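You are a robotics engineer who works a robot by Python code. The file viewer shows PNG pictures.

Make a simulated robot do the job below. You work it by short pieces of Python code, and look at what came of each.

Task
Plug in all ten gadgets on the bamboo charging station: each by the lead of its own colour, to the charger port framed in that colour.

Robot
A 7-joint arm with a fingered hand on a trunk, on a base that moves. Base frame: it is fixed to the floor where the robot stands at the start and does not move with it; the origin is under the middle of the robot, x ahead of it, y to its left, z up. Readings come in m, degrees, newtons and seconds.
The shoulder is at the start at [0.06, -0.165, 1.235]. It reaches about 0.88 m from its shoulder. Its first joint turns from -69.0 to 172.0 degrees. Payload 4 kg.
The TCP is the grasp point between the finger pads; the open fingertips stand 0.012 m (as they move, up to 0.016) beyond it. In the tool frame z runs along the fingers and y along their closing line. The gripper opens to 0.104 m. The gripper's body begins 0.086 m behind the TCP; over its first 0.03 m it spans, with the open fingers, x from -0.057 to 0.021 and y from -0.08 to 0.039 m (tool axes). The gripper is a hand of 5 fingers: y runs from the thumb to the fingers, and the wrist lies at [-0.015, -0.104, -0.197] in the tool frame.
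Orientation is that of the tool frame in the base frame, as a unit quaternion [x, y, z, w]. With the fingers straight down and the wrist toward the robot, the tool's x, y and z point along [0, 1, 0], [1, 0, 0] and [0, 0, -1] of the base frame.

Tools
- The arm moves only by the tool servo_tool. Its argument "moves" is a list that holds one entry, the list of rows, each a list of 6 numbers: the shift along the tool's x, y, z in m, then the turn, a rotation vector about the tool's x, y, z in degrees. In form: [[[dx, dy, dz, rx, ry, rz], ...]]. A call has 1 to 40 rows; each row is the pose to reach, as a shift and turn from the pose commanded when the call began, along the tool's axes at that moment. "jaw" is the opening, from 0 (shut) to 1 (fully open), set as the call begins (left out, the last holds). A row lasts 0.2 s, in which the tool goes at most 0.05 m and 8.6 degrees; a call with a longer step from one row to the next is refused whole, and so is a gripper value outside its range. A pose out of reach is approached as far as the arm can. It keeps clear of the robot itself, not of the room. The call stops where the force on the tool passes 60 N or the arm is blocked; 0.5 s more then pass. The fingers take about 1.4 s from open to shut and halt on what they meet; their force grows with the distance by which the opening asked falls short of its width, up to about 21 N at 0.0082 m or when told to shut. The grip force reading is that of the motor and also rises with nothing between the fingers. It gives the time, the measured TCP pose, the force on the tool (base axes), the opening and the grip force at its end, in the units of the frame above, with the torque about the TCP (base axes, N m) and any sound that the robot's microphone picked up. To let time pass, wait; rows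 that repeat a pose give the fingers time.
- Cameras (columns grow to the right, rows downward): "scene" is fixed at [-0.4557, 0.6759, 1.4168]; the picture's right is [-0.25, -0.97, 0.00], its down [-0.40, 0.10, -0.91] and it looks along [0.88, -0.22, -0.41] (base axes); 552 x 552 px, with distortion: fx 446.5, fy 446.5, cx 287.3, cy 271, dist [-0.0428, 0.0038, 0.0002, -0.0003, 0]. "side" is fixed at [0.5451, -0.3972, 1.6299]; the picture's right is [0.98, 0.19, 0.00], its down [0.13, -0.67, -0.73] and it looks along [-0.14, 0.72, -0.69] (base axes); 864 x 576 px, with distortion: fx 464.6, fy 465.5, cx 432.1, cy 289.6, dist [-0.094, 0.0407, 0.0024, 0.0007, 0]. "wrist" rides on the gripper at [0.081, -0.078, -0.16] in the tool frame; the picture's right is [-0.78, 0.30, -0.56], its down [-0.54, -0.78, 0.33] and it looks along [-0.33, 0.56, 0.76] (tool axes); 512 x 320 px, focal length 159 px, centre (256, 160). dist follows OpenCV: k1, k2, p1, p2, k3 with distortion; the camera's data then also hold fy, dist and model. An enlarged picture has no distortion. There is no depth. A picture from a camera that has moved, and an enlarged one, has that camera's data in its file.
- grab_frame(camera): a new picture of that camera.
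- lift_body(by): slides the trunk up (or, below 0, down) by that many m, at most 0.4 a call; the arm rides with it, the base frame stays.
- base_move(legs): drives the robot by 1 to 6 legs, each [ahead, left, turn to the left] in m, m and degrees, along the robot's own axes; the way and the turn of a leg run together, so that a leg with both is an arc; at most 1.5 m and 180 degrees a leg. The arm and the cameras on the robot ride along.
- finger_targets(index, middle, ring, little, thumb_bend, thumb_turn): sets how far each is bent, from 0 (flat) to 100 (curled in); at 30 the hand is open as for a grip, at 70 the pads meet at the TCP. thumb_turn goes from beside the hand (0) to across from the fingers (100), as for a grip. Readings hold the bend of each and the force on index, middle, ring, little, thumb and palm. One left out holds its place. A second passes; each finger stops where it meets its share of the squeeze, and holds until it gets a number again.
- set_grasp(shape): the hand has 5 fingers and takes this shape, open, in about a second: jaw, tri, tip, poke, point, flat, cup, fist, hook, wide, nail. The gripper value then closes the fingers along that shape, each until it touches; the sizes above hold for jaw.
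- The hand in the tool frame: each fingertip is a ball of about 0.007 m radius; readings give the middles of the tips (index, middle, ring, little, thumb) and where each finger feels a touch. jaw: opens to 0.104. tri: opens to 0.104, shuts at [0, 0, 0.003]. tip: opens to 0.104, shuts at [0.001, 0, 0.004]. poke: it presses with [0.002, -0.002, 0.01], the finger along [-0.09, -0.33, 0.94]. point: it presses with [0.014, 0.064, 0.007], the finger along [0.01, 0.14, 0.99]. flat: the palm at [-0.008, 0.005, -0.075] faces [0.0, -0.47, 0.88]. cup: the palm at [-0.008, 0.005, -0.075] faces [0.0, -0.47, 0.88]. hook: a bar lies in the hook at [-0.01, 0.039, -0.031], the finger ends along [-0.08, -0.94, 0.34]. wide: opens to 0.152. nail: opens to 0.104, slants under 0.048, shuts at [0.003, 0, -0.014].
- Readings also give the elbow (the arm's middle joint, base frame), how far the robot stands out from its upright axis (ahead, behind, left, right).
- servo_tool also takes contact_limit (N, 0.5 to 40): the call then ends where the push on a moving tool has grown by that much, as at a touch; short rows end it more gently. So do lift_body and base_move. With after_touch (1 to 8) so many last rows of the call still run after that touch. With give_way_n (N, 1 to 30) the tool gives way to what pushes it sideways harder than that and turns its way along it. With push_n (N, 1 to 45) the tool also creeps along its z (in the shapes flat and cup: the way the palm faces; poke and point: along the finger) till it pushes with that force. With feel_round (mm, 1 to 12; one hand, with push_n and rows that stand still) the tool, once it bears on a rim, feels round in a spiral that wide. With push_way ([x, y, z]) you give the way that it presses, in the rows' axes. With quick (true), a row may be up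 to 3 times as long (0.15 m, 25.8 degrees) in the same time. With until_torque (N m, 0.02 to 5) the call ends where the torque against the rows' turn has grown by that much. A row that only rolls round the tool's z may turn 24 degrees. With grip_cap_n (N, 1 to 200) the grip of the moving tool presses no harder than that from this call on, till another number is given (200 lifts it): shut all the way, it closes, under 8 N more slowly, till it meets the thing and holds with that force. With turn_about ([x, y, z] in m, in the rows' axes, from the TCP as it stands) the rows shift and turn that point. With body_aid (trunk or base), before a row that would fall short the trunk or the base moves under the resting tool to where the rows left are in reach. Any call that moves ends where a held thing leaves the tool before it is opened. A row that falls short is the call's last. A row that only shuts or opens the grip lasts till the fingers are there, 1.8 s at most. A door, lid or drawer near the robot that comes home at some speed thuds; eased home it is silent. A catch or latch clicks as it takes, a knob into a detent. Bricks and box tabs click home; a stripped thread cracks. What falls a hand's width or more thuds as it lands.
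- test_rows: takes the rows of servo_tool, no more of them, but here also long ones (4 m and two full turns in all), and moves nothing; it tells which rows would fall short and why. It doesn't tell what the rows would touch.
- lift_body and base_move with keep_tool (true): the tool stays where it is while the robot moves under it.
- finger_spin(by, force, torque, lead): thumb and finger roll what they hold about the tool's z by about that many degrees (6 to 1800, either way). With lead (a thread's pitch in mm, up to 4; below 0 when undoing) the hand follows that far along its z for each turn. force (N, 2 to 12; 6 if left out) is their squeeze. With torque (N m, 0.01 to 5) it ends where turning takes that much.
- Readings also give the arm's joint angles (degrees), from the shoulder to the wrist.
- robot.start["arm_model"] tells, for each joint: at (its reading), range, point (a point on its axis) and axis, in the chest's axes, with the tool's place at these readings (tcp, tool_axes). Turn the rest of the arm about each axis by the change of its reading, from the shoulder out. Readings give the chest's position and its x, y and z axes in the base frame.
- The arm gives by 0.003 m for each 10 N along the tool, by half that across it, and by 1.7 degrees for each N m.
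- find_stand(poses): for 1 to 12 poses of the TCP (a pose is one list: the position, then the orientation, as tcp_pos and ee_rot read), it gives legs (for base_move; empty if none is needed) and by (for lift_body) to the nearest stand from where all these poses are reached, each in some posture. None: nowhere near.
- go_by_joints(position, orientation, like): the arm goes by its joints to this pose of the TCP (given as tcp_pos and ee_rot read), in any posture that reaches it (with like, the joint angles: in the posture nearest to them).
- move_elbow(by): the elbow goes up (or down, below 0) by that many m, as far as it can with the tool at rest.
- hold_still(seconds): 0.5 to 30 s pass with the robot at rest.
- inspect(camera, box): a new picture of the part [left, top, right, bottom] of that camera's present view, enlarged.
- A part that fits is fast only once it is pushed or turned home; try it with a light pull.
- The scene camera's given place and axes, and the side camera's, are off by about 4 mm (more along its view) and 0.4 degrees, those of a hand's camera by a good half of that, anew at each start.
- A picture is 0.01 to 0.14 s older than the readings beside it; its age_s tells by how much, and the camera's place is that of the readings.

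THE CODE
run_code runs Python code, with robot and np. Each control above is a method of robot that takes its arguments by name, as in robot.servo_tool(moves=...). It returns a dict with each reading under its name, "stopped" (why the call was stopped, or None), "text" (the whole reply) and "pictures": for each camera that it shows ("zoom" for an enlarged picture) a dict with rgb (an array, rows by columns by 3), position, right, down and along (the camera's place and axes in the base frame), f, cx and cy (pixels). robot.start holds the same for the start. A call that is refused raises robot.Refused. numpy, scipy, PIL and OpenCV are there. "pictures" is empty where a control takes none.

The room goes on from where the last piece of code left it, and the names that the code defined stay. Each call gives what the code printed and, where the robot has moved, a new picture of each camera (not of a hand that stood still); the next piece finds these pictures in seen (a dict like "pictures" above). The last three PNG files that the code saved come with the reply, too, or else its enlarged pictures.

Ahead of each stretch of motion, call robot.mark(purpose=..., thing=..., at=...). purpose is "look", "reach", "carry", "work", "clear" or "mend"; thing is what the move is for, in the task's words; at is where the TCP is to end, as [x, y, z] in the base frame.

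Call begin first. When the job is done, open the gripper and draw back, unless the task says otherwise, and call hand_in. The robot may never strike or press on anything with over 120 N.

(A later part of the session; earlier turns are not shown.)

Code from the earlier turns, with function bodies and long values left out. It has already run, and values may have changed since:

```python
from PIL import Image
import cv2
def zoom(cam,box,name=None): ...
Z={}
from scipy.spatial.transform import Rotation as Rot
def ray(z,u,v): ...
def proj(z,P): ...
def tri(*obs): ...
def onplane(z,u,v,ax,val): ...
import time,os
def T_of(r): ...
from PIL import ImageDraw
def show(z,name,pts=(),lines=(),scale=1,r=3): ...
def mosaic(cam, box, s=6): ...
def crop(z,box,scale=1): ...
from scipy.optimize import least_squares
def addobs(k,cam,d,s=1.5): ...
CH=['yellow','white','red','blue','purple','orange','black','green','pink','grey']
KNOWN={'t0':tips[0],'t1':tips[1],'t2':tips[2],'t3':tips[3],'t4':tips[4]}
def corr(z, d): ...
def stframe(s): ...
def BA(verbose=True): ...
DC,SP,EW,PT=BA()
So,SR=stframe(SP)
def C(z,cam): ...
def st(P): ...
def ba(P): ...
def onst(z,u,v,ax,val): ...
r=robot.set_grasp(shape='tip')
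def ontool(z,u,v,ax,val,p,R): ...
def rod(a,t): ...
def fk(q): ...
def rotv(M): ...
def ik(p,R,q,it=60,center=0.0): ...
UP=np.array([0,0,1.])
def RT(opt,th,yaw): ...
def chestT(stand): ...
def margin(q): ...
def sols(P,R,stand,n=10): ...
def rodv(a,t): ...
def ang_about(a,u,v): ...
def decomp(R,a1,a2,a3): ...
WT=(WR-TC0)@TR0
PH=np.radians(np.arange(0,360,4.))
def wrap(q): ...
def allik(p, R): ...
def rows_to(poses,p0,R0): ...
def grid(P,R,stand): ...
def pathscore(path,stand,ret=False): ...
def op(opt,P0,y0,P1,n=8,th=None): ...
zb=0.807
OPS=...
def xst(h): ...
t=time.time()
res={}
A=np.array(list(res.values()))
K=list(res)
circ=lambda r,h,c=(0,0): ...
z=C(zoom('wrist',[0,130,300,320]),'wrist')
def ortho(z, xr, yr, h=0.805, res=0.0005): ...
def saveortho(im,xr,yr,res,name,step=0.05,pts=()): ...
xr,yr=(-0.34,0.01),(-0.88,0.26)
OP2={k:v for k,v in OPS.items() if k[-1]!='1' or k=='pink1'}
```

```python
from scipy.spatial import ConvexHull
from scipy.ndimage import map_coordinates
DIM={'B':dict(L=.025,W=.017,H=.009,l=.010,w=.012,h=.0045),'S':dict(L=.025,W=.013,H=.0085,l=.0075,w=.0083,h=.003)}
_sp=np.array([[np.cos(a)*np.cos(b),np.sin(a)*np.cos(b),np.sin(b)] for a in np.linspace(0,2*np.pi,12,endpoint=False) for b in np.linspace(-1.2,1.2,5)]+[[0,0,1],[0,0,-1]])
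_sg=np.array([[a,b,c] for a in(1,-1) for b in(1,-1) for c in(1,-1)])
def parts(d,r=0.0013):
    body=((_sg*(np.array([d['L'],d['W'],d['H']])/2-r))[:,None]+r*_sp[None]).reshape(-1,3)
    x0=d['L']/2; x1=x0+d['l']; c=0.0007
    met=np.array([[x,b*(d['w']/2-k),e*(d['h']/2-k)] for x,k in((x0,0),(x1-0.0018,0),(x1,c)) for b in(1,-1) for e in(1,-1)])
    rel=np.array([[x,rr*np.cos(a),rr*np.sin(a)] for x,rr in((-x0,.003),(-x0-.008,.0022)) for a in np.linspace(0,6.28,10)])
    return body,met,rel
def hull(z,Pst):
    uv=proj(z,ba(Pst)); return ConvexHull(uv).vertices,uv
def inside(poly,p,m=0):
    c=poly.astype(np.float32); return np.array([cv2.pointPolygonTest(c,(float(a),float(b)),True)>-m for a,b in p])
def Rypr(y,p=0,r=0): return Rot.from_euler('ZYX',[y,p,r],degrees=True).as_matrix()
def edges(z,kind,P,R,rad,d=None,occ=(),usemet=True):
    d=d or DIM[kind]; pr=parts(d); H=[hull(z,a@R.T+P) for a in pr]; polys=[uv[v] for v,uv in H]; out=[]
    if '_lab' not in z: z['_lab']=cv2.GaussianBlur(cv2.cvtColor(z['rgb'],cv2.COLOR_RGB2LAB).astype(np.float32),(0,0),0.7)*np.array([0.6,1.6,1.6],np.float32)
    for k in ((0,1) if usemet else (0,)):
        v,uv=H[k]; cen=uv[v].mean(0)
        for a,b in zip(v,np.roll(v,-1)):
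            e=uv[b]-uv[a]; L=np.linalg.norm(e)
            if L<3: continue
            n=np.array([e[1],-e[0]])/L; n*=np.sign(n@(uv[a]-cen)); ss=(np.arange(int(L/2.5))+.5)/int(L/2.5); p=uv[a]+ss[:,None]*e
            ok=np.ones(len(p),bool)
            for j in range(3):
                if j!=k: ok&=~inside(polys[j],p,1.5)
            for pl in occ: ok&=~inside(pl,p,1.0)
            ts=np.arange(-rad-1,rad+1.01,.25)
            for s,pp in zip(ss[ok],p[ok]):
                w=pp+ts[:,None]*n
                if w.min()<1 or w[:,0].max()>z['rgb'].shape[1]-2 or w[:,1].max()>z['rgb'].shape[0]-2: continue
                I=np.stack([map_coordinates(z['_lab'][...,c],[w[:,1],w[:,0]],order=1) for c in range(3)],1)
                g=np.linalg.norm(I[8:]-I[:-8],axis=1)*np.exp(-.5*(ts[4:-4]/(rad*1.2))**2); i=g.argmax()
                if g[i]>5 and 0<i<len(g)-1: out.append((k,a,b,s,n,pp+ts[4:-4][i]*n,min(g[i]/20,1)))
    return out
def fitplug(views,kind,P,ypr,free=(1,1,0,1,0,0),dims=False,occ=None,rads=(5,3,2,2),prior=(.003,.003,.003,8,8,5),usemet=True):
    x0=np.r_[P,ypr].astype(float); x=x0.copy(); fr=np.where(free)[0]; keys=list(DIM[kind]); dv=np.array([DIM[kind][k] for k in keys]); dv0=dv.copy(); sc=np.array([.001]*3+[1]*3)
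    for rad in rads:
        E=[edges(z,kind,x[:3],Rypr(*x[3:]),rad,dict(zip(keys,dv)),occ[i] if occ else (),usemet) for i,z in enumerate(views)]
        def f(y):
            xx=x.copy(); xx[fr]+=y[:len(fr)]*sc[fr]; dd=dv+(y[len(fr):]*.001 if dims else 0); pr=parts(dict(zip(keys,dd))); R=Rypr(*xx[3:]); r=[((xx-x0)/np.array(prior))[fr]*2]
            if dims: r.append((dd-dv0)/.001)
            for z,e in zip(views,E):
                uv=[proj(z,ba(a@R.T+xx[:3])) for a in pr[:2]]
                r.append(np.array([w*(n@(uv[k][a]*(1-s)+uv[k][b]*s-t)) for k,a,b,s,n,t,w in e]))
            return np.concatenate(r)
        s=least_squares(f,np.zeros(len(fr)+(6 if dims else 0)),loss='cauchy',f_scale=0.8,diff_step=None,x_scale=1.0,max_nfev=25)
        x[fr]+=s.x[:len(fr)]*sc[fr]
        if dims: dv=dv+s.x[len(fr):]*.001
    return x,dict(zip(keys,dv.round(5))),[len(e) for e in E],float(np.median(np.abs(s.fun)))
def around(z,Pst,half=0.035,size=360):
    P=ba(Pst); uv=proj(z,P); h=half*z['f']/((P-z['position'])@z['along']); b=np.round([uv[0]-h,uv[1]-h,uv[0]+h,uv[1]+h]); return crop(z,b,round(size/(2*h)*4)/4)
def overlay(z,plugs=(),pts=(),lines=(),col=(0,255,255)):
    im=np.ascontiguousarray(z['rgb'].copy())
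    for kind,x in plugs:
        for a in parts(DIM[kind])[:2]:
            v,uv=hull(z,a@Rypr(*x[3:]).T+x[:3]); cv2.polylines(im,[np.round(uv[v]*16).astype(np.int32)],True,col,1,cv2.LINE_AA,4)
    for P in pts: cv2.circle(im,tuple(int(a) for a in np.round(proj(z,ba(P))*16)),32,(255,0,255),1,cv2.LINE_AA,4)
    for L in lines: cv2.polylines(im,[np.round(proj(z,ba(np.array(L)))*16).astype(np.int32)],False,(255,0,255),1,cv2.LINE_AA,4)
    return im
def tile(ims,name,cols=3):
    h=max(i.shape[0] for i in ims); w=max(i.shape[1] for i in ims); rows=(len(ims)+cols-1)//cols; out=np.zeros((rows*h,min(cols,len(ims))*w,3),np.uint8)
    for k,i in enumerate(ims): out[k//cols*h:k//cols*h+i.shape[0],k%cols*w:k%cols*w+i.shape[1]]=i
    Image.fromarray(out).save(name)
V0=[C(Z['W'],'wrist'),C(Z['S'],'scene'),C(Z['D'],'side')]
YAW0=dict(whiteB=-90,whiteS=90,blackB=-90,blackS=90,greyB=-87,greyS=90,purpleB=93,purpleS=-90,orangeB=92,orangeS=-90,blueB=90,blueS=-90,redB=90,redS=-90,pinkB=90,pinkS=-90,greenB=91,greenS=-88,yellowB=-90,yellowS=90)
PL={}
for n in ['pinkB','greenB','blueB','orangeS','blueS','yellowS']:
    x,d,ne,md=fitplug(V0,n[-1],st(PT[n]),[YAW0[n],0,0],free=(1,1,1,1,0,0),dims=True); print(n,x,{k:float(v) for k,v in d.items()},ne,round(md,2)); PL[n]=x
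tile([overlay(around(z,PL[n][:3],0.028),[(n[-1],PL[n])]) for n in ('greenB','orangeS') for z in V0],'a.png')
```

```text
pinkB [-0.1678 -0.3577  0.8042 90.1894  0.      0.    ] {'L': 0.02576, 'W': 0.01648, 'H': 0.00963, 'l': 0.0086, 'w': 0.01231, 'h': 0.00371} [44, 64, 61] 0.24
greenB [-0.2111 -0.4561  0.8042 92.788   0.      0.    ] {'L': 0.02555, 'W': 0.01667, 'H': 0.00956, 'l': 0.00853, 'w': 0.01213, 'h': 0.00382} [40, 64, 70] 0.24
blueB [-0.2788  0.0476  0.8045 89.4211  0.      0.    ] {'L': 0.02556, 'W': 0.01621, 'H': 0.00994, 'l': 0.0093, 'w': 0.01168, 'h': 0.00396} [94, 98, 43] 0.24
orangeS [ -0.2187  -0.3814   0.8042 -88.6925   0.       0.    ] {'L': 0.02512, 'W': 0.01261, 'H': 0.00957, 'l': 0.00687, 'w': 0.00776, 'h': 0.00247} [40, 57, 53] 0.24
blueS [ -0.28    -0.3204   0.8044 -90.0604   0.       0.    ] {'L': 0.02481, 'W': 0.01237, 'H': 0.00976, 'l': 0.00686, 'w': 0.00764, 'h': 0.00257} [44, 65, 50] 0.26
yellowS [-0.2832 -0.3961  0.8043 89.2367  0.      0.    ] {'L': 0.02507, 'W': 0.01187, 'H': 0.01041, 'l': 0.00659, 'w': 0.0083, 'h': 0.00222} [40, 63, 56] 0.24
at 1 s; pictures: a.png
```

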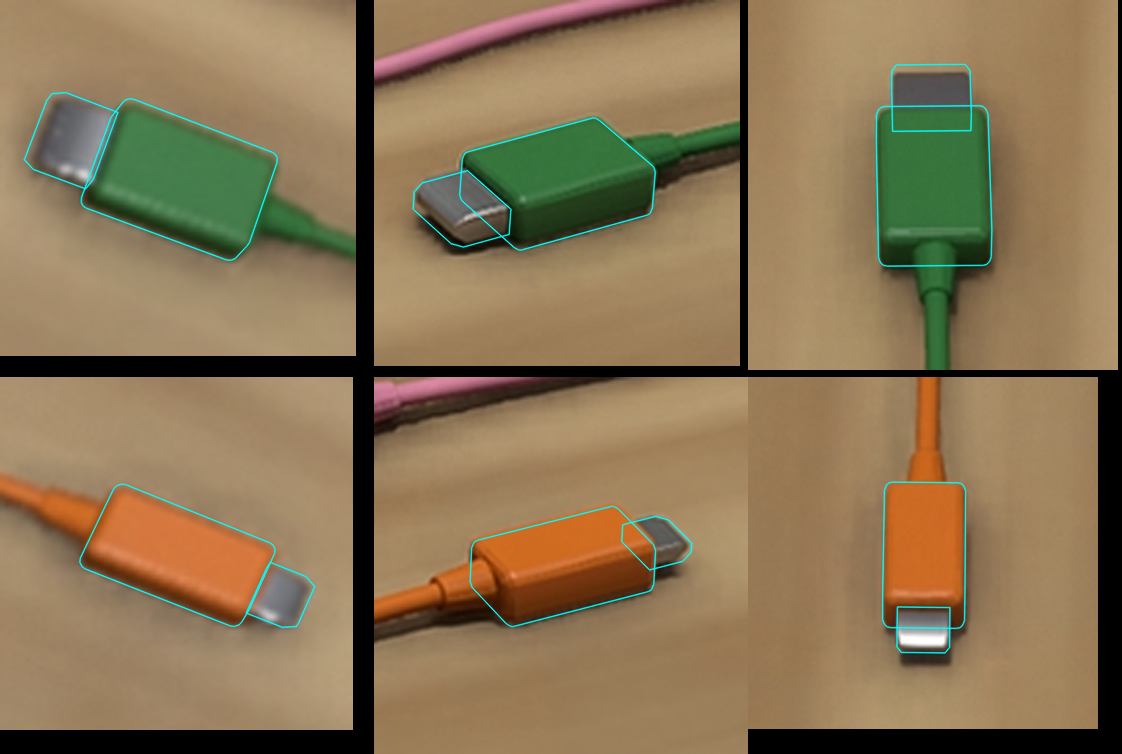

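```python
DIM['B']=dict(L=.0255,W=.0165,H=.0096,l=.0087,w=.012,h=.004); DIM['S']=dict(L=.025,W=.0125,H=.0096,l=.0068,w=.0079,h=.0026)
ZB=0.7995
for n in YAW0: PL[n]=fitplug(V0,n[-1],np.r_[st(PT[n])[:2],ZB+.0048],[YAW0[n],0,0])[0]
print({n:PL[n][[0,1,3]].round(4).tolist() for n in PL})
def seg(a,b,ra,rb,n): return [(*(np.array(a)*(1-s)+np.array(b)*s),ra*(1-s)+rb*s) for s in np.linspace(0,1,n)]
def handmodel(w=0.02):
    y=w/2+0.007; S=[]
    ch=[[(0.012,0.029,-0.083),(0.006,0.033+w*.12,-0.034),(0.003,0.017+w*.36,-0.008),(0.001,y,0.005)],[(-0.009,0.031,-0.083),(-0.009,0.036,-0.030),(-0.008,0.010,-0.026),(-0.008,-0.004,-0.042)],
        [(-0.030,0.031,-0.080),(-0.028,0.028,-0.034),(-0.026,0.005,-0.033),(-0.025,-0.008,-0.050)],[(-0.048,0.021,-0.081),(-0.046,0.0215,-0.043),(-0.041,0.005,-0.038),(-0.036,-0.01,-0.055)]]
    for c in ch: S+=seg(c[0],c[1],.010,.009,5)+seg(c[1],c[2],.009,.008,3)+seg(c[2],c[3],.008,.007,3)
    S+=seg((0,-0.04,-0.085),(0,-0.04-w*.08,-0.05),.018,.012,3)+seg((0,-0.04-w*.08,-0.05),(0,-0.024-w*.27,-0.014),.011,.009,4)+seg((0,-0.024-w*.27,-0.014),(0,-y,0.004),.009,.007,3)
    for x in (0.003,-0.018,-0.038): S+=seg((x,0.014,-0.092),(x,-0.035,-0.11),.018,.02,4)
    a=np.array([0,0.603,0.798]); S+=seg(WT+a*0.085,WT+a*0.04,.038,.045,3)+[(*WT,0.066),(0.0844,-0.085,-0.172,0.026)]
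    return np.array(S)
BOX={'bench':([-0.325,-1.2,0.5],[0.2,0.25,ZB]),'station':([0,-0.228,0.79],[0.17,0.228,0.95]),'wall':([-1,0.247,0],[0.3,0.4,2]),'riser':([-0.035,-1.1,0.896],[0.2,-0.2566,0.9085]),'leg':([-0.022,-0.276,0.79],[0.2,-0.26,0.9])}
def clear(P,R,w=0.02,skiptips=False):
    H=handmodel(w); c=H[:,:3]@R.T+P; out={}
    for k,(lo,hi) in BOX.items():
        d=np.linalg.norm(np.maximum(np.maximum(np.array(lo)-c,c-np.array(hi)),0),axis=1)-H[:,3]; out[k]=d.min()
    s=np.clip((c[:,0]+0.022)*0.484+(c[:,2]-0.91)*0.875,0,0.304); q=np.stack([-0.022+s*0.484,np.minimum(c[:,1],-0.262),0.91+s*0.875],1); out['board']=(np.linalg.norm(c-q,axis=1)-H[:,3]).min()
    return out
def clearpath(path,w=0.02):
    cs=[clear(P,R,w) for P,R in path]; return {k:round(min(c[k] for c in cs),4) for k in cs[0]}
LAST=r; LOG=[]
def cur(r=None):
    p,R=T_of(r or LAST); return st(p),SR.T@R
def stand_now(r=None):
    r=r or LAST; c=st(r['chest position']); a=np.array(r['chest axes'][0])@SR; return (c[0],c[1],np.degrees(np.arctan2(a[1],a[0])),c[2])
def done(r,quiet=False):
    global LAST; LAST=r; LOG.append({k:v for k,v in r.items() if k!='pictures'}); P,R=cur()
    if not quiet: print('t',r['time'],'stop',r['stopped'],'| P',P,'F',(np.array(r['ft_force'])@SR).round(1),'w',r['width'],'grip',r['grasp_force'],'q',np.round(r['joint angles']).astype(int),'elbow',st(r['elbow']).round(2))
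    extra=[l for l in r['text'].split('\n') if l.split(':')[0] not in robot.start]
    if extra: print('   ',' / '.join(extra))
    return r
def mark(p,thing,P): robot.mark(purpose=p,thing=thing,at=[round(float(a),4) for a in ba(P)])
STAND=(-0.615,-0.25,47,1.34)
hov=(np.array([-0.145,-0.265,0.90]),RT(2,45,-88))
print(pathscore([hov]+op(2,[-0.137,-0.283,zb],-88,[-0.016,-0.198,0.83]),STAND,True)); print(clear(*hov))
tg=ba([STAND[0],STAND[1],0]); print(tg)
mark('reach','grey lead',hov[0])
done(robot.base_move(legs=[[float(tg[0]),float(tg[1]),0.0],[0,0,float(STAND[2]+np.degrees(SP[2]))]])); print(LAST['robot x, y, heading'],stand_now(),LAST['stands out'])
```

```text
{'pinkB': [-0.1678, -0.3578, 89.9787], 'greenB': [-0.2111, -0.4562, 92.6432], 'blueB': [-0.2786, 0.0477, 89.4142], 'orangeS': [-0.2187, -0.3814, -88.7663], 'blueS': [-0.28, -0.3204, -89.8908], 'yellowS': [-0.2832, -0.3964, 89.7133], 'whiteB': [-0.0608, -0.3845, -89.6846], 'whiteS': [-0.0608, -0.0159, 88.9043], 'blackB': [-0.0985, -0.5476, -90.5704], 'blackS': [-0.093, -0.1791, 89.1479], 'greyB': [-0.1376, -0.2833, -84.2566], 'greyS': [-0.2246, 0.072, 94.387], 'purpleB': [-0.1789, 0.0997, 97.0212], 'purpleS': [-0.1915, -0.2668, -88.1523], 'orangeB': [-0.2289, -0.0134, 94.699], 'redB': [-0.1259, -0.4246, 87.5395], 'redS': [-0.1419, -0.7929, -92.4852], 'pinkS': [-0.1674, -0.7263, -89.7401], 'greenS': [-0.1939, -0.8245, -87.1545], 'yellowB': [-0.2853, -0.7645, -89.7594]}
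(np.float64(11.389512616834773), array([[ -11.5021,   11.9833,   -4.3753,  113.4682,  -45.7888, -101.7879,   26.0007],
       [ -12.476 ,   15.5308,   -7.5379,   97.5784,  -41.5182,  -92.1974,   41.0019],
       [ -15.1552,   21.7481,  -10.2709,  105.2465,  -37.8231,  -88.0948,   34.7915],
       [ -17.8717,   27.547 ,  -10.6384,  111.1894,  -33.5298,  -81.5111,   28.7513],
       [ -20.1132,   35.7518,  -11.7072,  114.5373,  -27.6186,  -73.6212,   26.0175],
       [ -21.2156,   46.3588,  -14.9261,  114.6831,  -22.4856,  -63.7373,   27.6254],
       [ -20.1431,   56.2396,  -20.4051,  111.3684,  -21.2545,  -51.0482,   31.737 ],
       [ -12.4852,   65.1237,  -33.3059,  104.7194,  -26.8596,  -37.5505,   41.5949],
       [  -3.3552,   67.4014,  -44.2072,   95.1527,  -41.9188,  -22.5178,   54.2911]]))
{'bench': np.float64(0.0892573593128807), 'station': np.float64(0.10186248679332392), 'wall': np.float64(0.3077747229121226), 'riser': np.float64(0.06832665241552666), 'leg': np.float64(0.08344952080930597), 'board': np.float64(0.08124276659467272)}
[0.0083 0.4104 0.    ]
t 6.1 stop None | P [-0.63    0.0685  1.295 ] F [-0.1 -0.2 -0.4] w 0.1044 grip 0.1 q [ 141  -13  -69   99  107 -105  117] elbow [-0.38 -0.1   1.49]
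[0.0076, 0.417, 55.3] (np.float64(-0.6152708214224802), np.float64(-0.24294312261035184), np.float64(46.98717364197428), np.float64(1.2357)) [0.344, 0.24, 0.261, 0.24]
at 6 s; pictures: scene, wrist, side
```

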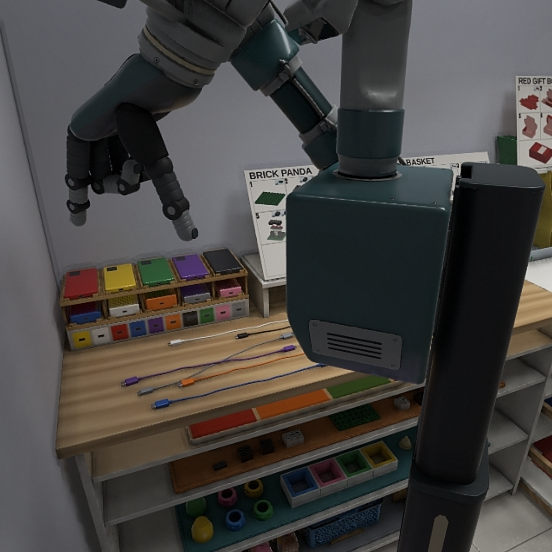

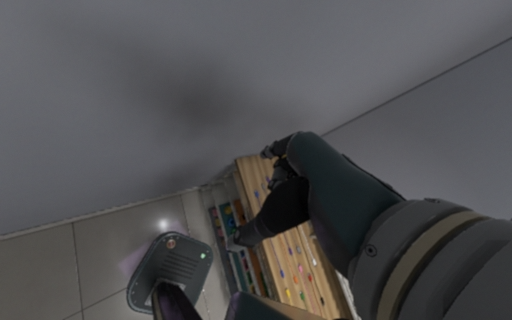

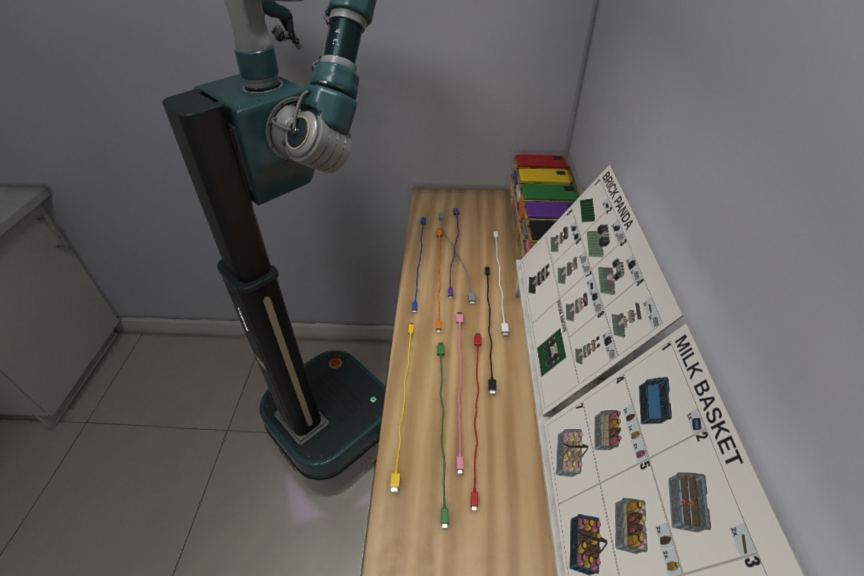

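```python
def table(P,R,stand,step=3):
    q,m,ew=grid(P,R,stand)
    for b in range(4):
        for i in range(0,len(PH),step):
            if m[b,i]>3: print(b,int(np.degrees(PH[i])+.5),np.degrees(q[b,i]).round(0),m[b,i].round(0),ew[i].round(2))
S1=stand_now()[:3]+(1.34,)
for nm,(P,R) in dict(hov=hov,pick=([-0.137,-0.283,zb],RT(2,45,-85)),ins=([-0.016,-0.198,0.83],RT(2,45,0))).items():
    print(nm); table(P,R,S1,4)
```

```text
hov
2 64 [  72.   53. -127.  114. -140.  106.  -69.] 9.0 [-0.12 -0.34  1.26]
2 144 [ -10.   28.  -16.  114.  148.  112. -141.] 3.0 [-0.36 -0.44  1.04]
2 160 [ -12.   15.   -6.  114.  137.  103. -152.] 12.0 [-0.43 -0.41  1.01]
3 64 [  72.   53. -127.  114.   40. -106.  111.] 9.0 [-0.12 -0.34  1.26]
3 144 [ -10.   28.  -16.  114.  -32. -112.   39.] 3.0 [-0.36 -0.44  1.04]
3 160 [ -12.   15.   -6.  114.  -43. -103.   28.] 12.0 [-0.43 -0.41  1.01]
pick
2 48 [  66.   43. -138.   99. -141.   92.  -63.] 9.0 [-0.13 -0.3   1.22]
2 64 [  53.   51. -117.   99. -152.   99.  -73.] 12.0 [-0.15 -0.35  1.19]
2 128 [  -8.   35.  -28.   99.  157.  101. -123.] 7.0 [-0.33 -0.46  1.06]
2 144 [ -13.   24.  -15.   99.  145.   94. -134.] 19.0 [-0.39 -0.44  1.03]
2 160 [ -15.   12.   -3.   99.  135.   86. -143.] 12.0 [-0.45 -0.41  1.01]
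3 48 [  66.   43. -138.   99.   39.  -92.  117.] 9.0 [-0.13 -0.3   1.22]
3 64 [  53.   51. -117.   99.   28.  -99.  107.] 16.0 [-0.15 -0.35  1.19]
3 80 [  34.   54.  -92.   99.   16. -103.   95.] 12.0 [-0.18 -0.4   1.16]
3 96 [  15.   51.  -66.   99.    3. -105.   82.] 10.0 [-0.22 -0.44  1.12]
3 112 [   1.   44.  -44.   99.  -11. -104.   70.] 11.0 [-0.28 -0.46  1.09]
3 128 [  -8.   35.  -28.   99.  -23. -101.   57.] 14.0 [-0.33 -0.46  1.06]
3 144 [-13.  24. -15.  99. -35. -94.  46.] 21.0 [-0.39 -0.44  1.03]
3 160 [-15.  12.  -3.  99. -45. -86.  37.] 12.0 [-0.45 -0.41  1.01]
ins
2 32 [  71.   66. -142.   95.  130.   44.  -87.] 5.0 [-0.14 -0.42  1.28]
2 48 [  43.   73. -105.   95.  129.   35.  -99.] 35.0 [-0.17 -0.47  1.25]
2 64 [   6.   71.  -58.   95.  132.   26. -115.] 32.0 [-0.21 -0.51  1.22]
2 80 [ -14.   63.  -28.   95.  145.   18. -139.] 19.0 [-0.25 -0.53  1.18]
2 112 [ -23.   40.    1.   95. -149.   17.  130.] 15.0 [-0.35 -0.52  1.09]
2 128 [ -21.   29.   11.   95. -134.   24.  103.] 30.0 [-0.39 -0.49  1.06]
2 144 [ -18.   18.   21.   95. -129.   34.   87.] 29.0 [-0.43 -0.45  1.03]
2 160 [ -12.    8.   31.   95. -130.   43.   74.] 7.0 [-0.45 -0.39  1.01]
2 240 [  37.  -18.   97.   95. -159.   80.   21.] 5.0 [-0.38 -0.11  1.07]
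3 32 [  71.   66. -142.   95.  -50.  -44.   93.] 5.0 [-0.14 -0.42  1.28]
3 48 [  43.   73. -105.   95.  -51.  -35.   81.] 42.0 [-0.17 -0.47  1.25]
3 64 [  6.  71. -58.  95. -48. -26.  65.] 49.0 [-0.21 -0.51  1.22]
3 80 [-14.  63. -28.  95. -35. -18.  41.] 49.0 [-0.25 -0.53  1.18]
3 96 [-21.  52. -11.  95.  -3. -13.  -3.] 45.0 [-0.3  -0.54  1.13]
3 112 [-23.  40.   1.  95.  31. -17. -50.] 43.0 [-0.35 -0.52  1.09]
3 128 [-21.  29.  11.  95.  46. -24. -77.] 45.0 [-0.39 -0.49  1.06]
3 144 [-18.  18.  21.  95.  51. -34. -93.] 29.0 [-0.43 -0.45  1.03]
3 160 [ -12.    8.   31.   95.   50.  -43. -106.] 7.0 [-0.45 -0.39  1.01]
3 240 [  37.  -18.   97.   95.   21.  -80. -159.] 5.0 [-0.38 -0.11  1.07]
3 288 [ 67.  -2. 137.  95.  -6. -85. 165.] 7.0 [-0.24 -0.09  1.2 ]
at 6 s; pictures: none, as the robot has not moved
```

```python
S1=stand_now()[:3]+(1.39,)
hov=(np.array([-0.140,-0.275,0.875]),RT(2,45,-84))
q,m,ew=grid(*hov,S1); i=int(88/4); print(np.degrees(q[3,i]),m[3,i],ew[i],clear(*hov,0.104))
mark('reach','grey lead',hov[0])
done(robot.lift_body(by=0.155))
def quat(R): return [float(a) for a in Rot.from_matrix(SR@R).as_quat()]
done(robot.go_by_joints(position=[float(a) for a in ba(hov[0])],orientation=quat(hov[1]),like=[float(a) for a in np.degrees(q[3,i])]))
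print(np.degrees(rotv(cur()[1]@hov[1].T)),stand_now())
```

```text
[  27.2869   54.0953  -80.9928  102.8881   10.5799 -106.8292   89.0251] 8.170783396092622 [-0.1924 -0.4183  1.2001] {'bench': np.float64(0.06425735931288068), 'station': np.float64(0.08481166212346347), 'wall': np.float64(0.32457593298637777), 'riser': np.float64(0.045495018003951115), 'leg': np.float64(0.05202755703245762), 'board': np.float64(0.06374060363553913)}
t 8.6 stop None | P [-0.6327  0.0669  1.4502] F [ 0.4  0.2 -0.3] w 0.1044 grip 0.1 q [ 141  -13  -69   99  107 -105  117] elbow [-0.38 -0.1   1.65]
t 14.6 stop None | P [-0.1395 -0.2753  0.8756] F [ 0.1 -0.2  0.3] w 0.1044 grip 0.0 q [  25   54  -78  103    9 -108   88] elbow [-0.2  -0.42  1.19]
[ 0.2705 -0.1348 -0.2383] (np.float64(-0.6099395319590541), np.float64(-0.24655661851558855), np.float64(46.94586293107623), np.float64(1.3896))
at 15 s; pictures: scene, wrist, side
```

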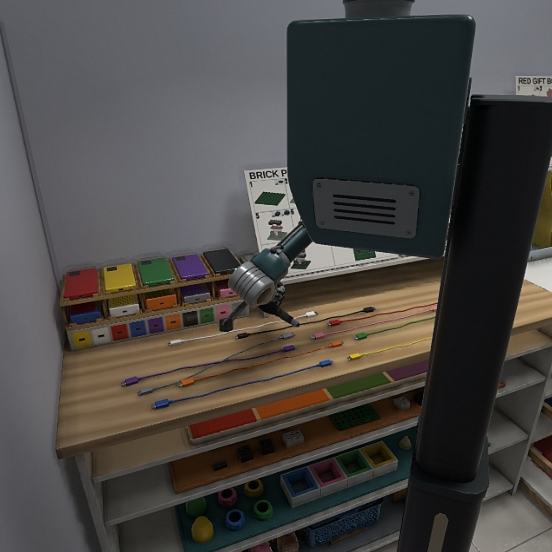

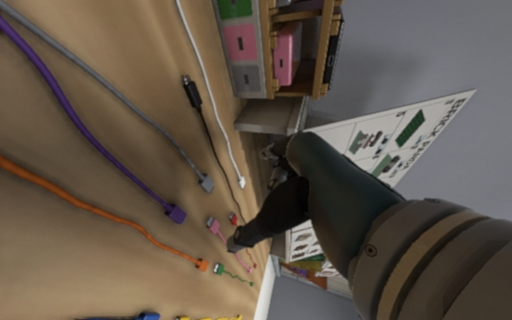

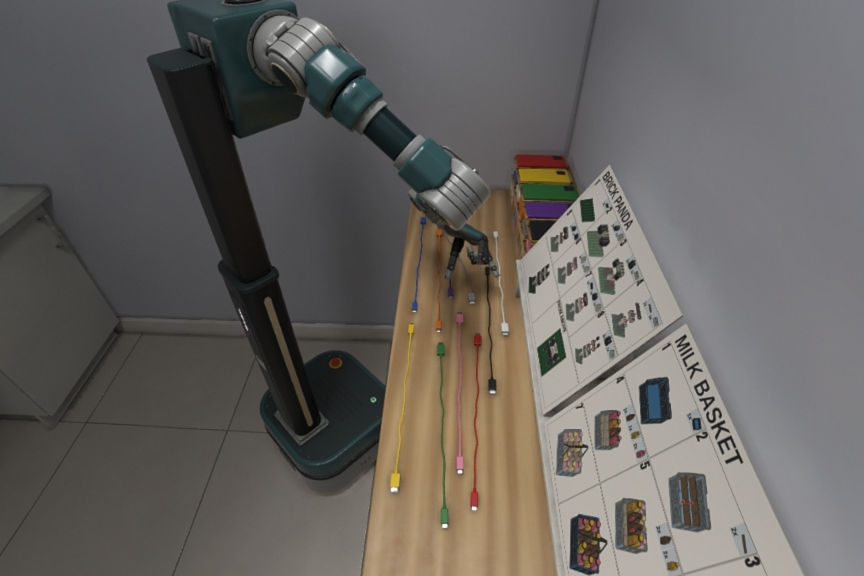

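```python
def look(cam,Pst,half=None):
    # one sharpest enlargement centred on a point
    base=dict(robot.start['pictures'][cam]) if cam!='wrist' else robot.grab_frame(camera='wrist')['pictures']['wrist']
    H,W=base['rgb'].shape[:2]; u,v=proj(C(base,cam),ba(Pst)); bw,bh=W/6,H/6
    if half: return C(mosaic(cam,[max(u-half,0),max(v-half,0),min(u+half,W),min(v+half,H)]),cam)
    x=np.clip(u-bw/2,0,W-bw); y=np.clip(v-bh/2,0,H-bh); return C(zoom(cam,[round(x),round(y),round(x+bw),round(y+bh)]),cam)
def tipsst(r=None):
    P,R=cur(r); return np.array((r or LAST)['fingertips'])@R.T+P
def ballines(z,c,r):
    d=(ba(c)-z['position'])@SR; d/=np.linalg.norm(d); a=np.cross(d,UP); a/=np.linalg.norm(a); b=np.cross(d,a); return [c+r*(np.cos(t)*a+np.sin(t)*b) for t in np.linspace(0,2*np.pi,25)]
Z['W1']=mosaic('wrist',[160,0,310,270]); w=C(Z['W1'],'wrist')
PORT=lambda k: st(PT[k])
im=overlay(w,[(n[-1],PL[n]) for n in PL if PL[n][1]<-0.15],[PORT(k) for k in ('Cgrey','Cpink','Cgreen','Gpink')],[ballines(w,t,.007) for t in tipsst()[[0,4]]]); Image.fromarray(im).save('a.png')
T=tipsst(); zs=[look('side',T[[0,4]].mean(0)),look('scene',T[[0,4]].mean(0)+[0,0.06,0.03])]
P,R=cur(); H=handmodel(0.104)
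tile([overlay(zs[0],lines=[ballines(zs[0],t,.007) for t in T]),overlay(zs[1],lines=[ballines(zs[1],t,.007) for t in T[[4]]]+[ballines(zs[1],h[:3]@R.T+P,h[3]) for h in H[-2:]])],'b.png',2)
```

```text
at 15 s; pictures: a.png, b.png
```

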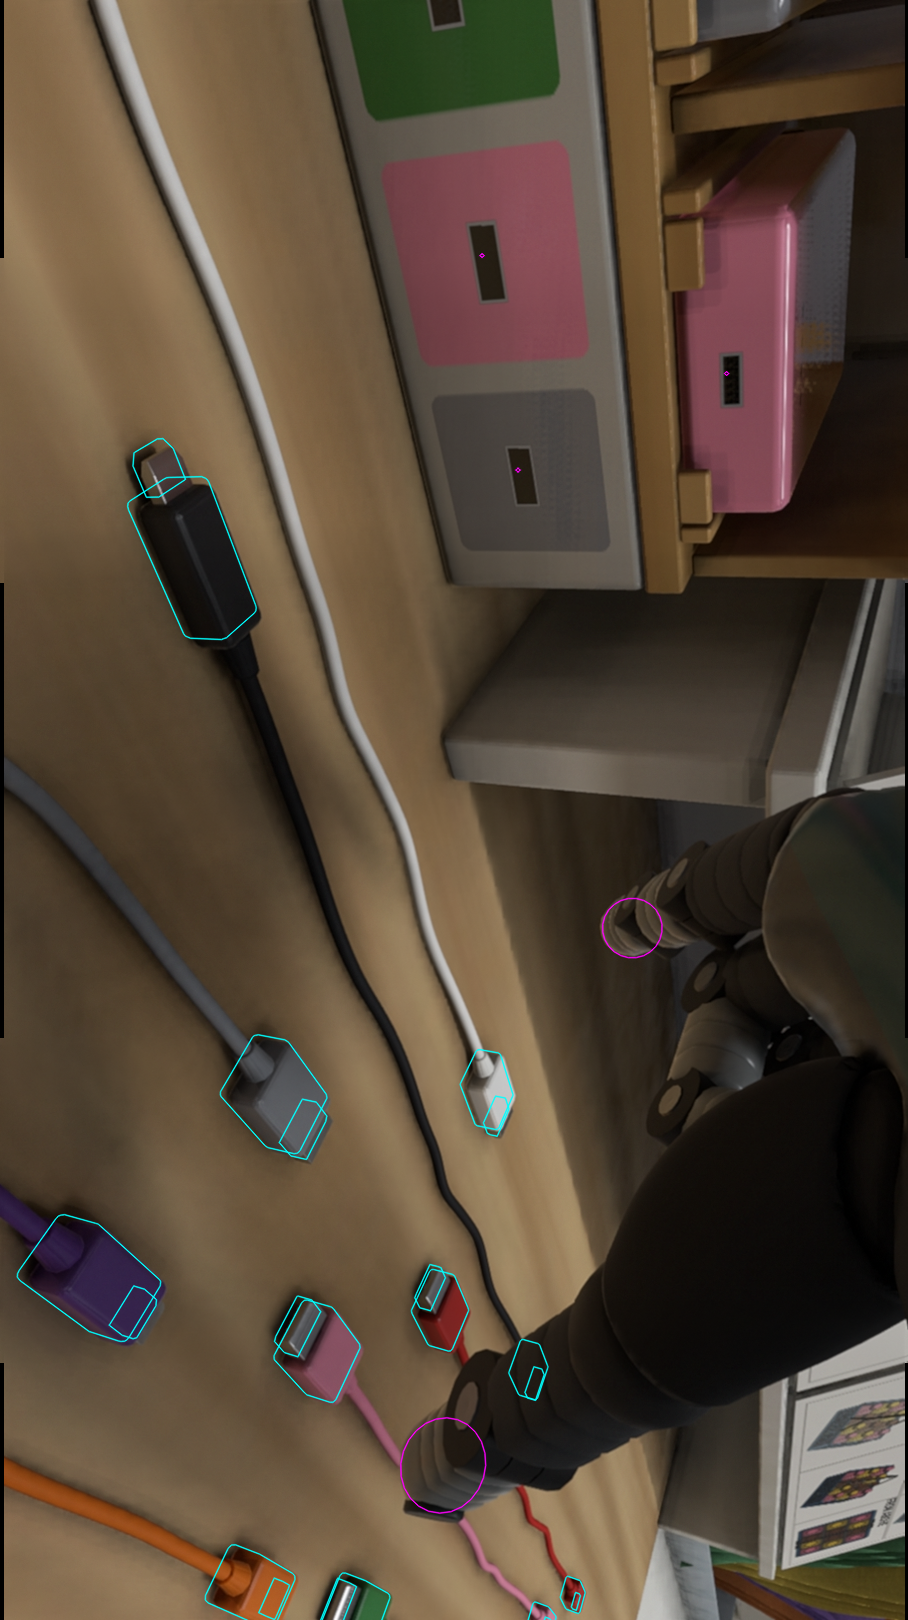

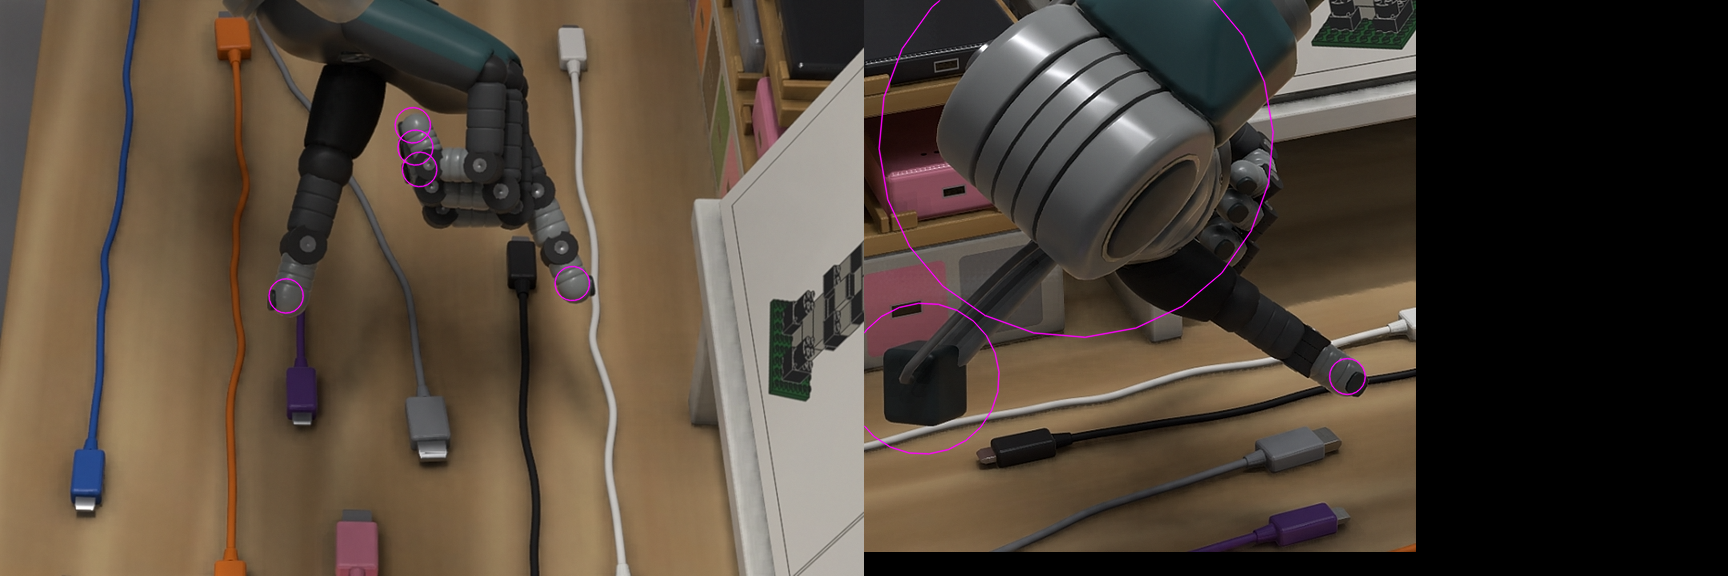

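```python
def portpatch(z,P,hw=0.011,hh=0.008,res=0.0001):
    ys=np.arange(hw,-hw-1e-9,-res); zs=np.arange(hh,-hh-1e-9,-res); Zz,Y=np.meshgrid(zs,ys,indexing='ij')
    uv=proj(z,ba(np.stack([np.zeros_like(Y),Y,Zz],-1)+P)).astype(np.float32); return cv2.remap(z['rgb'],uv[...,0],uv[...,1],cv2.INTER_CUBIC),Y,Zz
def findport(z,k):
    P=PORT(k); im,Y,Zz=portpatch(z,P); g=im.astype(np.float32).min(2); a,b=(0.0063,0.0026) if k[0]=='C' else (0.0046,0.0019)
    n,m=int(a/1e-4),int(b/1e-4); e=7; K=np.zeros((2*(m+e)+1,2*(n+e)+1),np.float32); K[:]=1; K[e:-e,e:-e]=0; ring=K/K.sum(); K2=np.zeros_like(K); K2[e:-e,e:-e]=1; K2[2*e:-2*e,2*e:-2*e]=0
    s=cv2.filter2D(g,-1,ring-K2/K2.sum()); s[(np.abs(Y)>0.003)|(np.abs(Zz)>0.003)]=-99; i=np.unravel_index(s.argmax(),s.shape)
    return np.array([0,Y[i],Zz[i]]),s[i]
def addports(key,cam,ks,s=1.0):
    z=C(Z[key],cam); d={}
    for k in ks:
        o,sc=findport(z,k); print(k,o*1000,round(float(sc))); d[k]=tuple(proj(z,ba(PORT(k)+o)))
    addobs(key,cam,d,s)
def addplugs(key,cam,ns,s=1.5):
    z=C(Z[key],cam); d={}
    for n in ns:
        x,_,ne,md=fitplug([z],n[-1],PL[n][:3],PL[n][3:],free=(1,1,1,0,0,0),rads=(8,5,3,2),prior=(.001,)*3+(5,)*3); d[n]=tuple(proj(z,ba(x[:3]))); print(n,(x[:3]-PL[n][:3])*1000,ne,round(md,2))
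    addobs(key,cam,d,s)
addports('W1','wrist',['Cpink','Cgrey','Gpink']); addplugs('W1','wrist',['blackS','greyB','purpleS','pinkB','redB','whiteB'])
def raw(z,cam):
    b=robot.start['pictures'][cam]; o={k:v for k,v in z.items() if k!='_lab'}; o.update({k:b[k] for k in('position','right','down','along')}); return o
Z['dh3']=raw(zs[0],'side'); Z['sh3']=raw(zs[1],'scene'); KNOWN['u0'],KNOWN['u4']=ba(T[0]),ba(T[4])
addobs('dh3','side',dict(u0=(573,286),u4=(286,298)),2); addobs('sh3','scene',dict(u4=(483,378)),2)
def reBA():
    global DC,SP,EW,PT,So,SR
    DC,SP,EW,PT=BA(); So,SR=stframe(SP)
    for k in DC: print(k,DC[k][:3]*1000,np.degrees(DC[k][3:]))
    print(SP,np.degrees(SP[2])); print({k:(EW[k]*1000).round(1).tolist() for k in EW})
reBA()
for n in PL: PL[n][:3]=np.r_[st(PT[n])[:2],SP[5]]
ZB=SP[5]-0.0048
print({c:PORT('G'+c).round(4).tolist() for c in CH},PL['greyB'],ZB)
```

```text
Cpink [ 0.  -1.5  1. ] 41
Cgrey [ 0.  -1.6  1. ] 41
Gpink [ 0.  -1.5  1.1] 47
blackS [ 0.6864 -0.7008 -0.0819] [134] 0.16
greyB [-0.2561 -0.8664  1.2333] [105] 0.27
purpleS [ 0.1394 -0.4385 -0.0391] [104] 0.15
pinkB [ 0.411  -2.9746  0.085 ] [87] 0.2
redB [ 0.5366 -3.4426 -0.0513] [64] 0.29
whiteB [-0.1932 -0.0527  0.9337] [65] 0.37
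W rms px 0.51 max Cyellow 1.6
Sa rms px 0.41 max blackS 1.5
Sb rms px 0.49 max purpleS 1.1
Da rms px 0.52 max kgreen 1.4
d4 rms px 0.33 max yellowB 0.7
sh rms px 1.62 max t4 3.5
dh rms px 3.06 max t3 7.2
W1 rms px 0.44 max purpleS 0.9
dh3 rms px 0.39 max u0 0.5
sh3 rms px 0.27 max u4 0.3
scene [-0.0791  1.557   2.5681] [ 0.5904 -0.427   0.0284]
side [ 1.4405  0.9699 -0.975 ] [-0.1848 -0.1866  0.0476]
wrist [ 1.0884 -0.4918  0.531 ] [ 0.0384 -0.0329  0.2469]
[0.5794 0.7465 0.1465 0.831  0.044  0.8058 0.0899] 8.391055122258017
{'W': [-0.0, 0.0, 0.1, -0.4, 0.0, 0.5], 'W1': [0.0, -0.0, -0.1, 0.4, -0.1, -0.3]}
{'yellow': [0.0031, 0.0896, 0.9436], 'white': [0.0031, 0.0898, 0.8839], 'red': [0.0035, 0.18, 0.9436], 'blue': [0.0036, 0.1799, 0.8827], 'purple': [0.0037, -0.0899, 0.9435], 'orange': [0.004, -0.0, 0.8877], 'black': [0.0042, -0.18, 0.9429], 'green': [0.0037, 0.0002, 0.9431], 'pink': [0.0038, -0.1798, 0.883], 'grey': [0.0036, -0.0898, 0.8819]} [ -0.1367  -0.2827   0.8058 -84.2566   0.       0.    ] 0.8010328165268839
at 15 s; pictures: none, as the robot has not moved
```

```python
from scipy.spatial.transform import Slerp
from scipy.interpolate import PchipInterpolator
BOX['bench'][1][2]=ZB; BOX['station'][1][2]=0.952; BOX['riser'][0][2]=0.8975; BOX['riser'][1][2]=0.91
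def plan(wps,vmax=0.035,wmax=7.0,ease=True,nmin=1,start=None):
    P0,R0=start or cur(); Ps=np.array([P0]+[w[0] for w in wps],float); Rs=Rot.from_matrix([R0]+[w[1] for w in wps])
    d=np.maximum(np.linalg.norm(np.diff(Ps,axis=0),axis=1)/vmax,np.degrees((Rs[:-1].inv()*Rs[1:]).magnitude())/wmax)+1e-3; s=np.r_[0,np.cumsum(d)]
    f=PchipInterpolator(s,Ps,axis=0); sl=Slerp(s,Rs); n=max(nmin,int(np.ceil(s[-1]+(1.6 if ease else 0))))
    while True:
        v=np.ones(n)
        if ease and n>=3: v[0]=0.5; v[-1]=0.3; v[-2]=0.7
        t=np.minimum(np.cumsum(v)/v.sum()*s[-1],s[-1]); path=list(zip(f(t),sl(t).as_matrix()))
        A=[(P0,R0)]+path
        if max(np.linalg.norm(a[0]-b[0]) for a,b in zip(A,A[1:]))<0.048 and max(np.linalg.norm(rotv(a[1]@b[1].T)) for a,b in zip(A,A[1:]))<np.radians(8.3): return path
        n+=1
def torows(path):
    P0,R0=cur(); return [[float(x) for x in a] for a in rows_to(path,P0,R0)]
def test(path):
    t=robot.test_rows(moves=[torows(path)])['text']; return t.split('\nfingertips')[0]
def run(path,hold=0,check=True,w=None,quiet=False,**kw):
    path=list(path)+[path[-1]]*hold; assert len(path)<=40,len(path)
    if check:
        t=test(path)
        if not t.startswith('every row'): raise RuntimeError(t)
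    if w is not None: kw['jaw']=float(w/0.104)
    r=done(robot.servo_tool(moves=[torows(path)],**kw),quiet); P,R=cur()
    if not quiet: print('    off mm',((P-path[-1][0])*1000).round(1),'deg',np.degrees(rotv(R@path[-1][1].T)).round(1))
    return r
PINCH=np.array([0.0005,0,0.0055])
def pickpose(x,opt=2,th=45,back=0.0035,h=0.007,pinch=None,roll=0):
    R=rod(Rypr(x[3])[:,0],np.radians(roll))@RT(opt,th,x[3]); c=x[:3]-Rypr(x[3])[:,0]*back; c[2]=ZB+h
    return c-R@(PINCH if pinch is None else pinch),R
Pp,Rp=pickpose(PL['greyB'],h=0.019)
path=plan([(Pp,Rp)],vmax=0.012); print(len(path),clearpath(path))
mark('reach','grey lead',Pp); run(path,w=0.0265)
print(LAST['fingertips'],LAST['bend']); print(tipsst()[[0,4]])
```

```text
6 {'bench': np.float64(0.012), 'station': np.float64(0.0972), 'wall': np.float64(0.3242), 'riser': np.float64(0.0602), 'leg': np.float64(0.0721), 'board': np.float64(0.0743)}
t 16.2 stop None | P [-0.1388 -0.275   0.8241] F [ 0.7 -0.  -1. ] w 0.0267 grip 0.1 q [  23   48  -79   93    7 -102   89] elbow [-0.21 -0.41  1.17]
    joints allow a turn about the tool's z of: [90.0, -240.0]
    off mm [-1.4  0.8 -0.2] deg [-0.3  0.3  0.1]
[[0.0008, 0.0165, 0.0026], [-0.0087, -0.0035, -0.0479], [-0.0244, -0.0071, -0.0549], [-0.0366, -0.0073, -0.0622], [0.0013, -0.0191, 0.0016]] [63.0, 93.0, 96.0, 96.0, 60.0, 100.0]
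[[-0.1223 -0.2746  0.8216]
 [-0.1578 -0.2771  0.8221]]
at 16 s; pictures: scene, wrist, side
```

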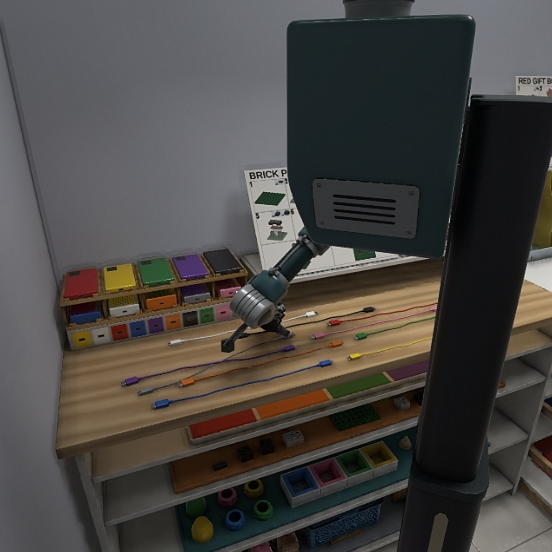

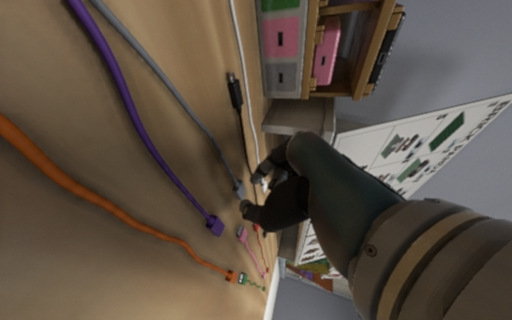

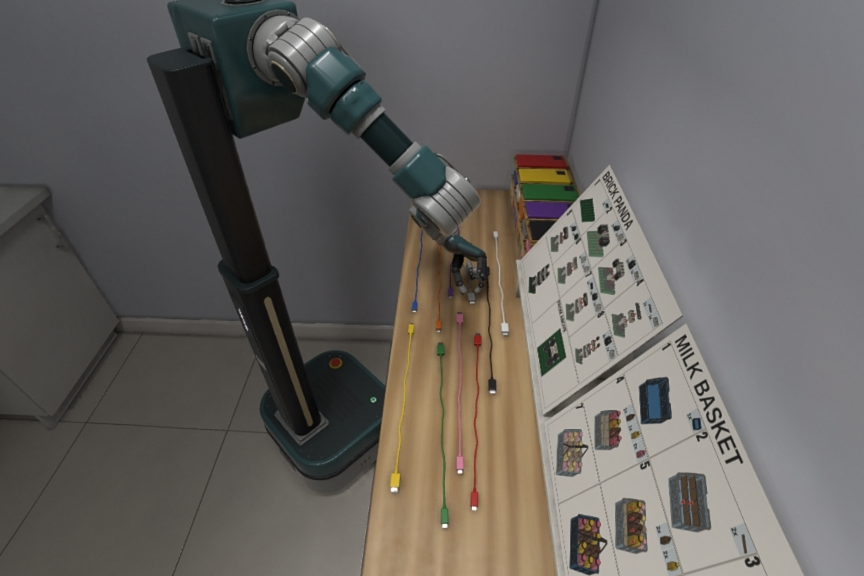

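```python
def views(Pst,cams=('wrist','side','scene')): return [look(c,Pst) for c in cams]
def showhand(vs,Pst,plugs=(),pts=(),half=0.035,size=480,name='a.png',tipsel=(0,4)):
    T=tipsst(); out=[]
    for z in vs:
        a=around(z,Pst,half,size); out.append(overlay(a,plugs,pts,[ballines(a,t,.007) for t in T[list(tipsel)]]))
    tile(out,name)
r=done(robot.grab_frame(camera='side')) if False else None
vs=views(PL['greyB'][:3]+[0,0,0.008]); showhand(vs,PL['greyB'][:3]+[0,0,0.008],[('B',PL['greyB'])])
print(robot.grab_frame(camera='side')['text'])
```

```text
taken
at 16 s; pictures: a.png
```

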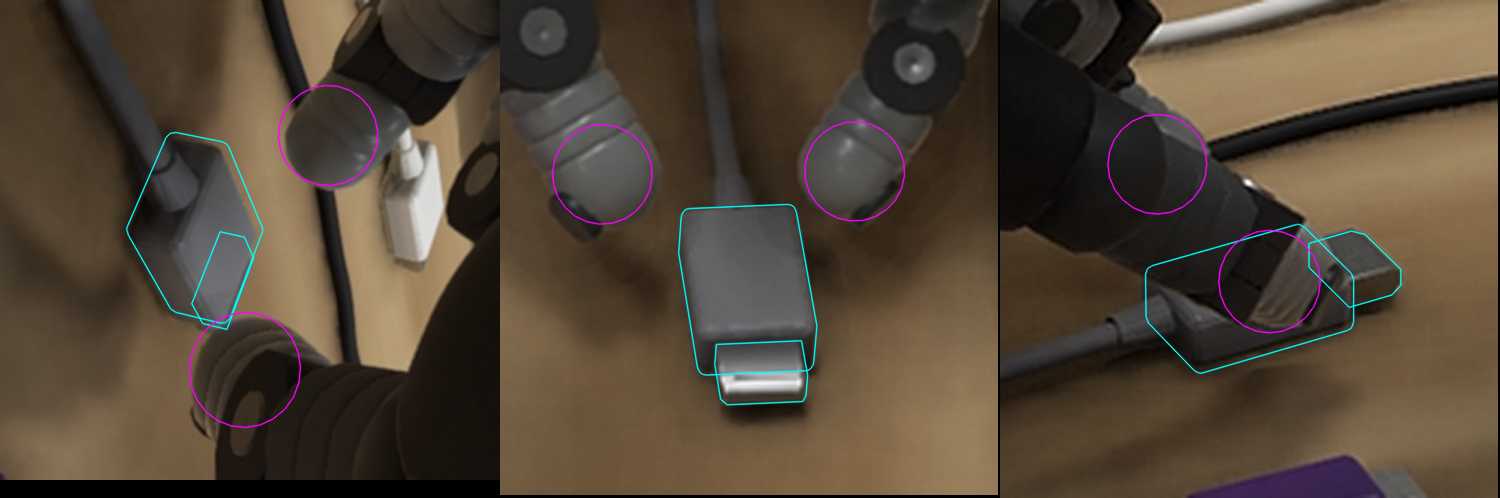

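```python
PINCH=np.array([0.001,-0.0012,0.0025])
Pp,Rp=pickpose(PL['greyB'],h=0.0055)
Pm=Pp+[0,0,0.009]
path=plan([(Pm,Rp)],vmax=0.004,ease=False)+[(Pp+[0,0,k],Rp) for k in (0.006,0.004,0.003,0.002,0.001,0)]
mark('reach','grey lead',Pp); run(path,w=0.033,contact_limit=2.5)
print(LAST['fingertips'],LAST['bend'],LAST['finger forces']); print(tipsst()[[0,4]])
vs=views(PL['greyB'][:3]); showhand(vs,PL['greyB'][:3],[('B',PL['greyB'])])
```

```text
t 18.4 stop stopped in row 8: the force on the tool changed by as much as was asked; the commanded pose now lies on the row's line, as far along as the tool got | P [-0.1353 -0.2775  0.8106] F [1.  0.7 0. ] w 0.0316 grip 0.1 q [  22   47  -79   90    6 -100   90] elbow [-0.21 -0.41  1.16]
    joints allow a turn about the tool's z of: [90.0, -240.0] / stopped in row 8: the force on the tool changed by as much as was asked; the commanded pose now lies on the row's line, as far along as the tool got
    off mm [0.7 0.6 1.6] deg [ 0.  -0.2 -0.1]
[[0.0003, 0.0232, 0.0034], [-0.0091, -0.0039, -0.0466], [-0.0251, -0.0073, -0.0549], [-0.0366, -0.0073, -0.0622], [-0.0002, -0.0237, 0.0032]] [57.0, 93.0, 95.0, 96.0, 58.0, 100.0] [0.1, 0.1, 0.0, 0.0, 0.0, 0.1]
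[[-0.1119 -0.2774  0.8081]
 [-0.1586 -0.2823  0.8084]]
at 18 s; pictures: scene, wrist, side, a.png
```

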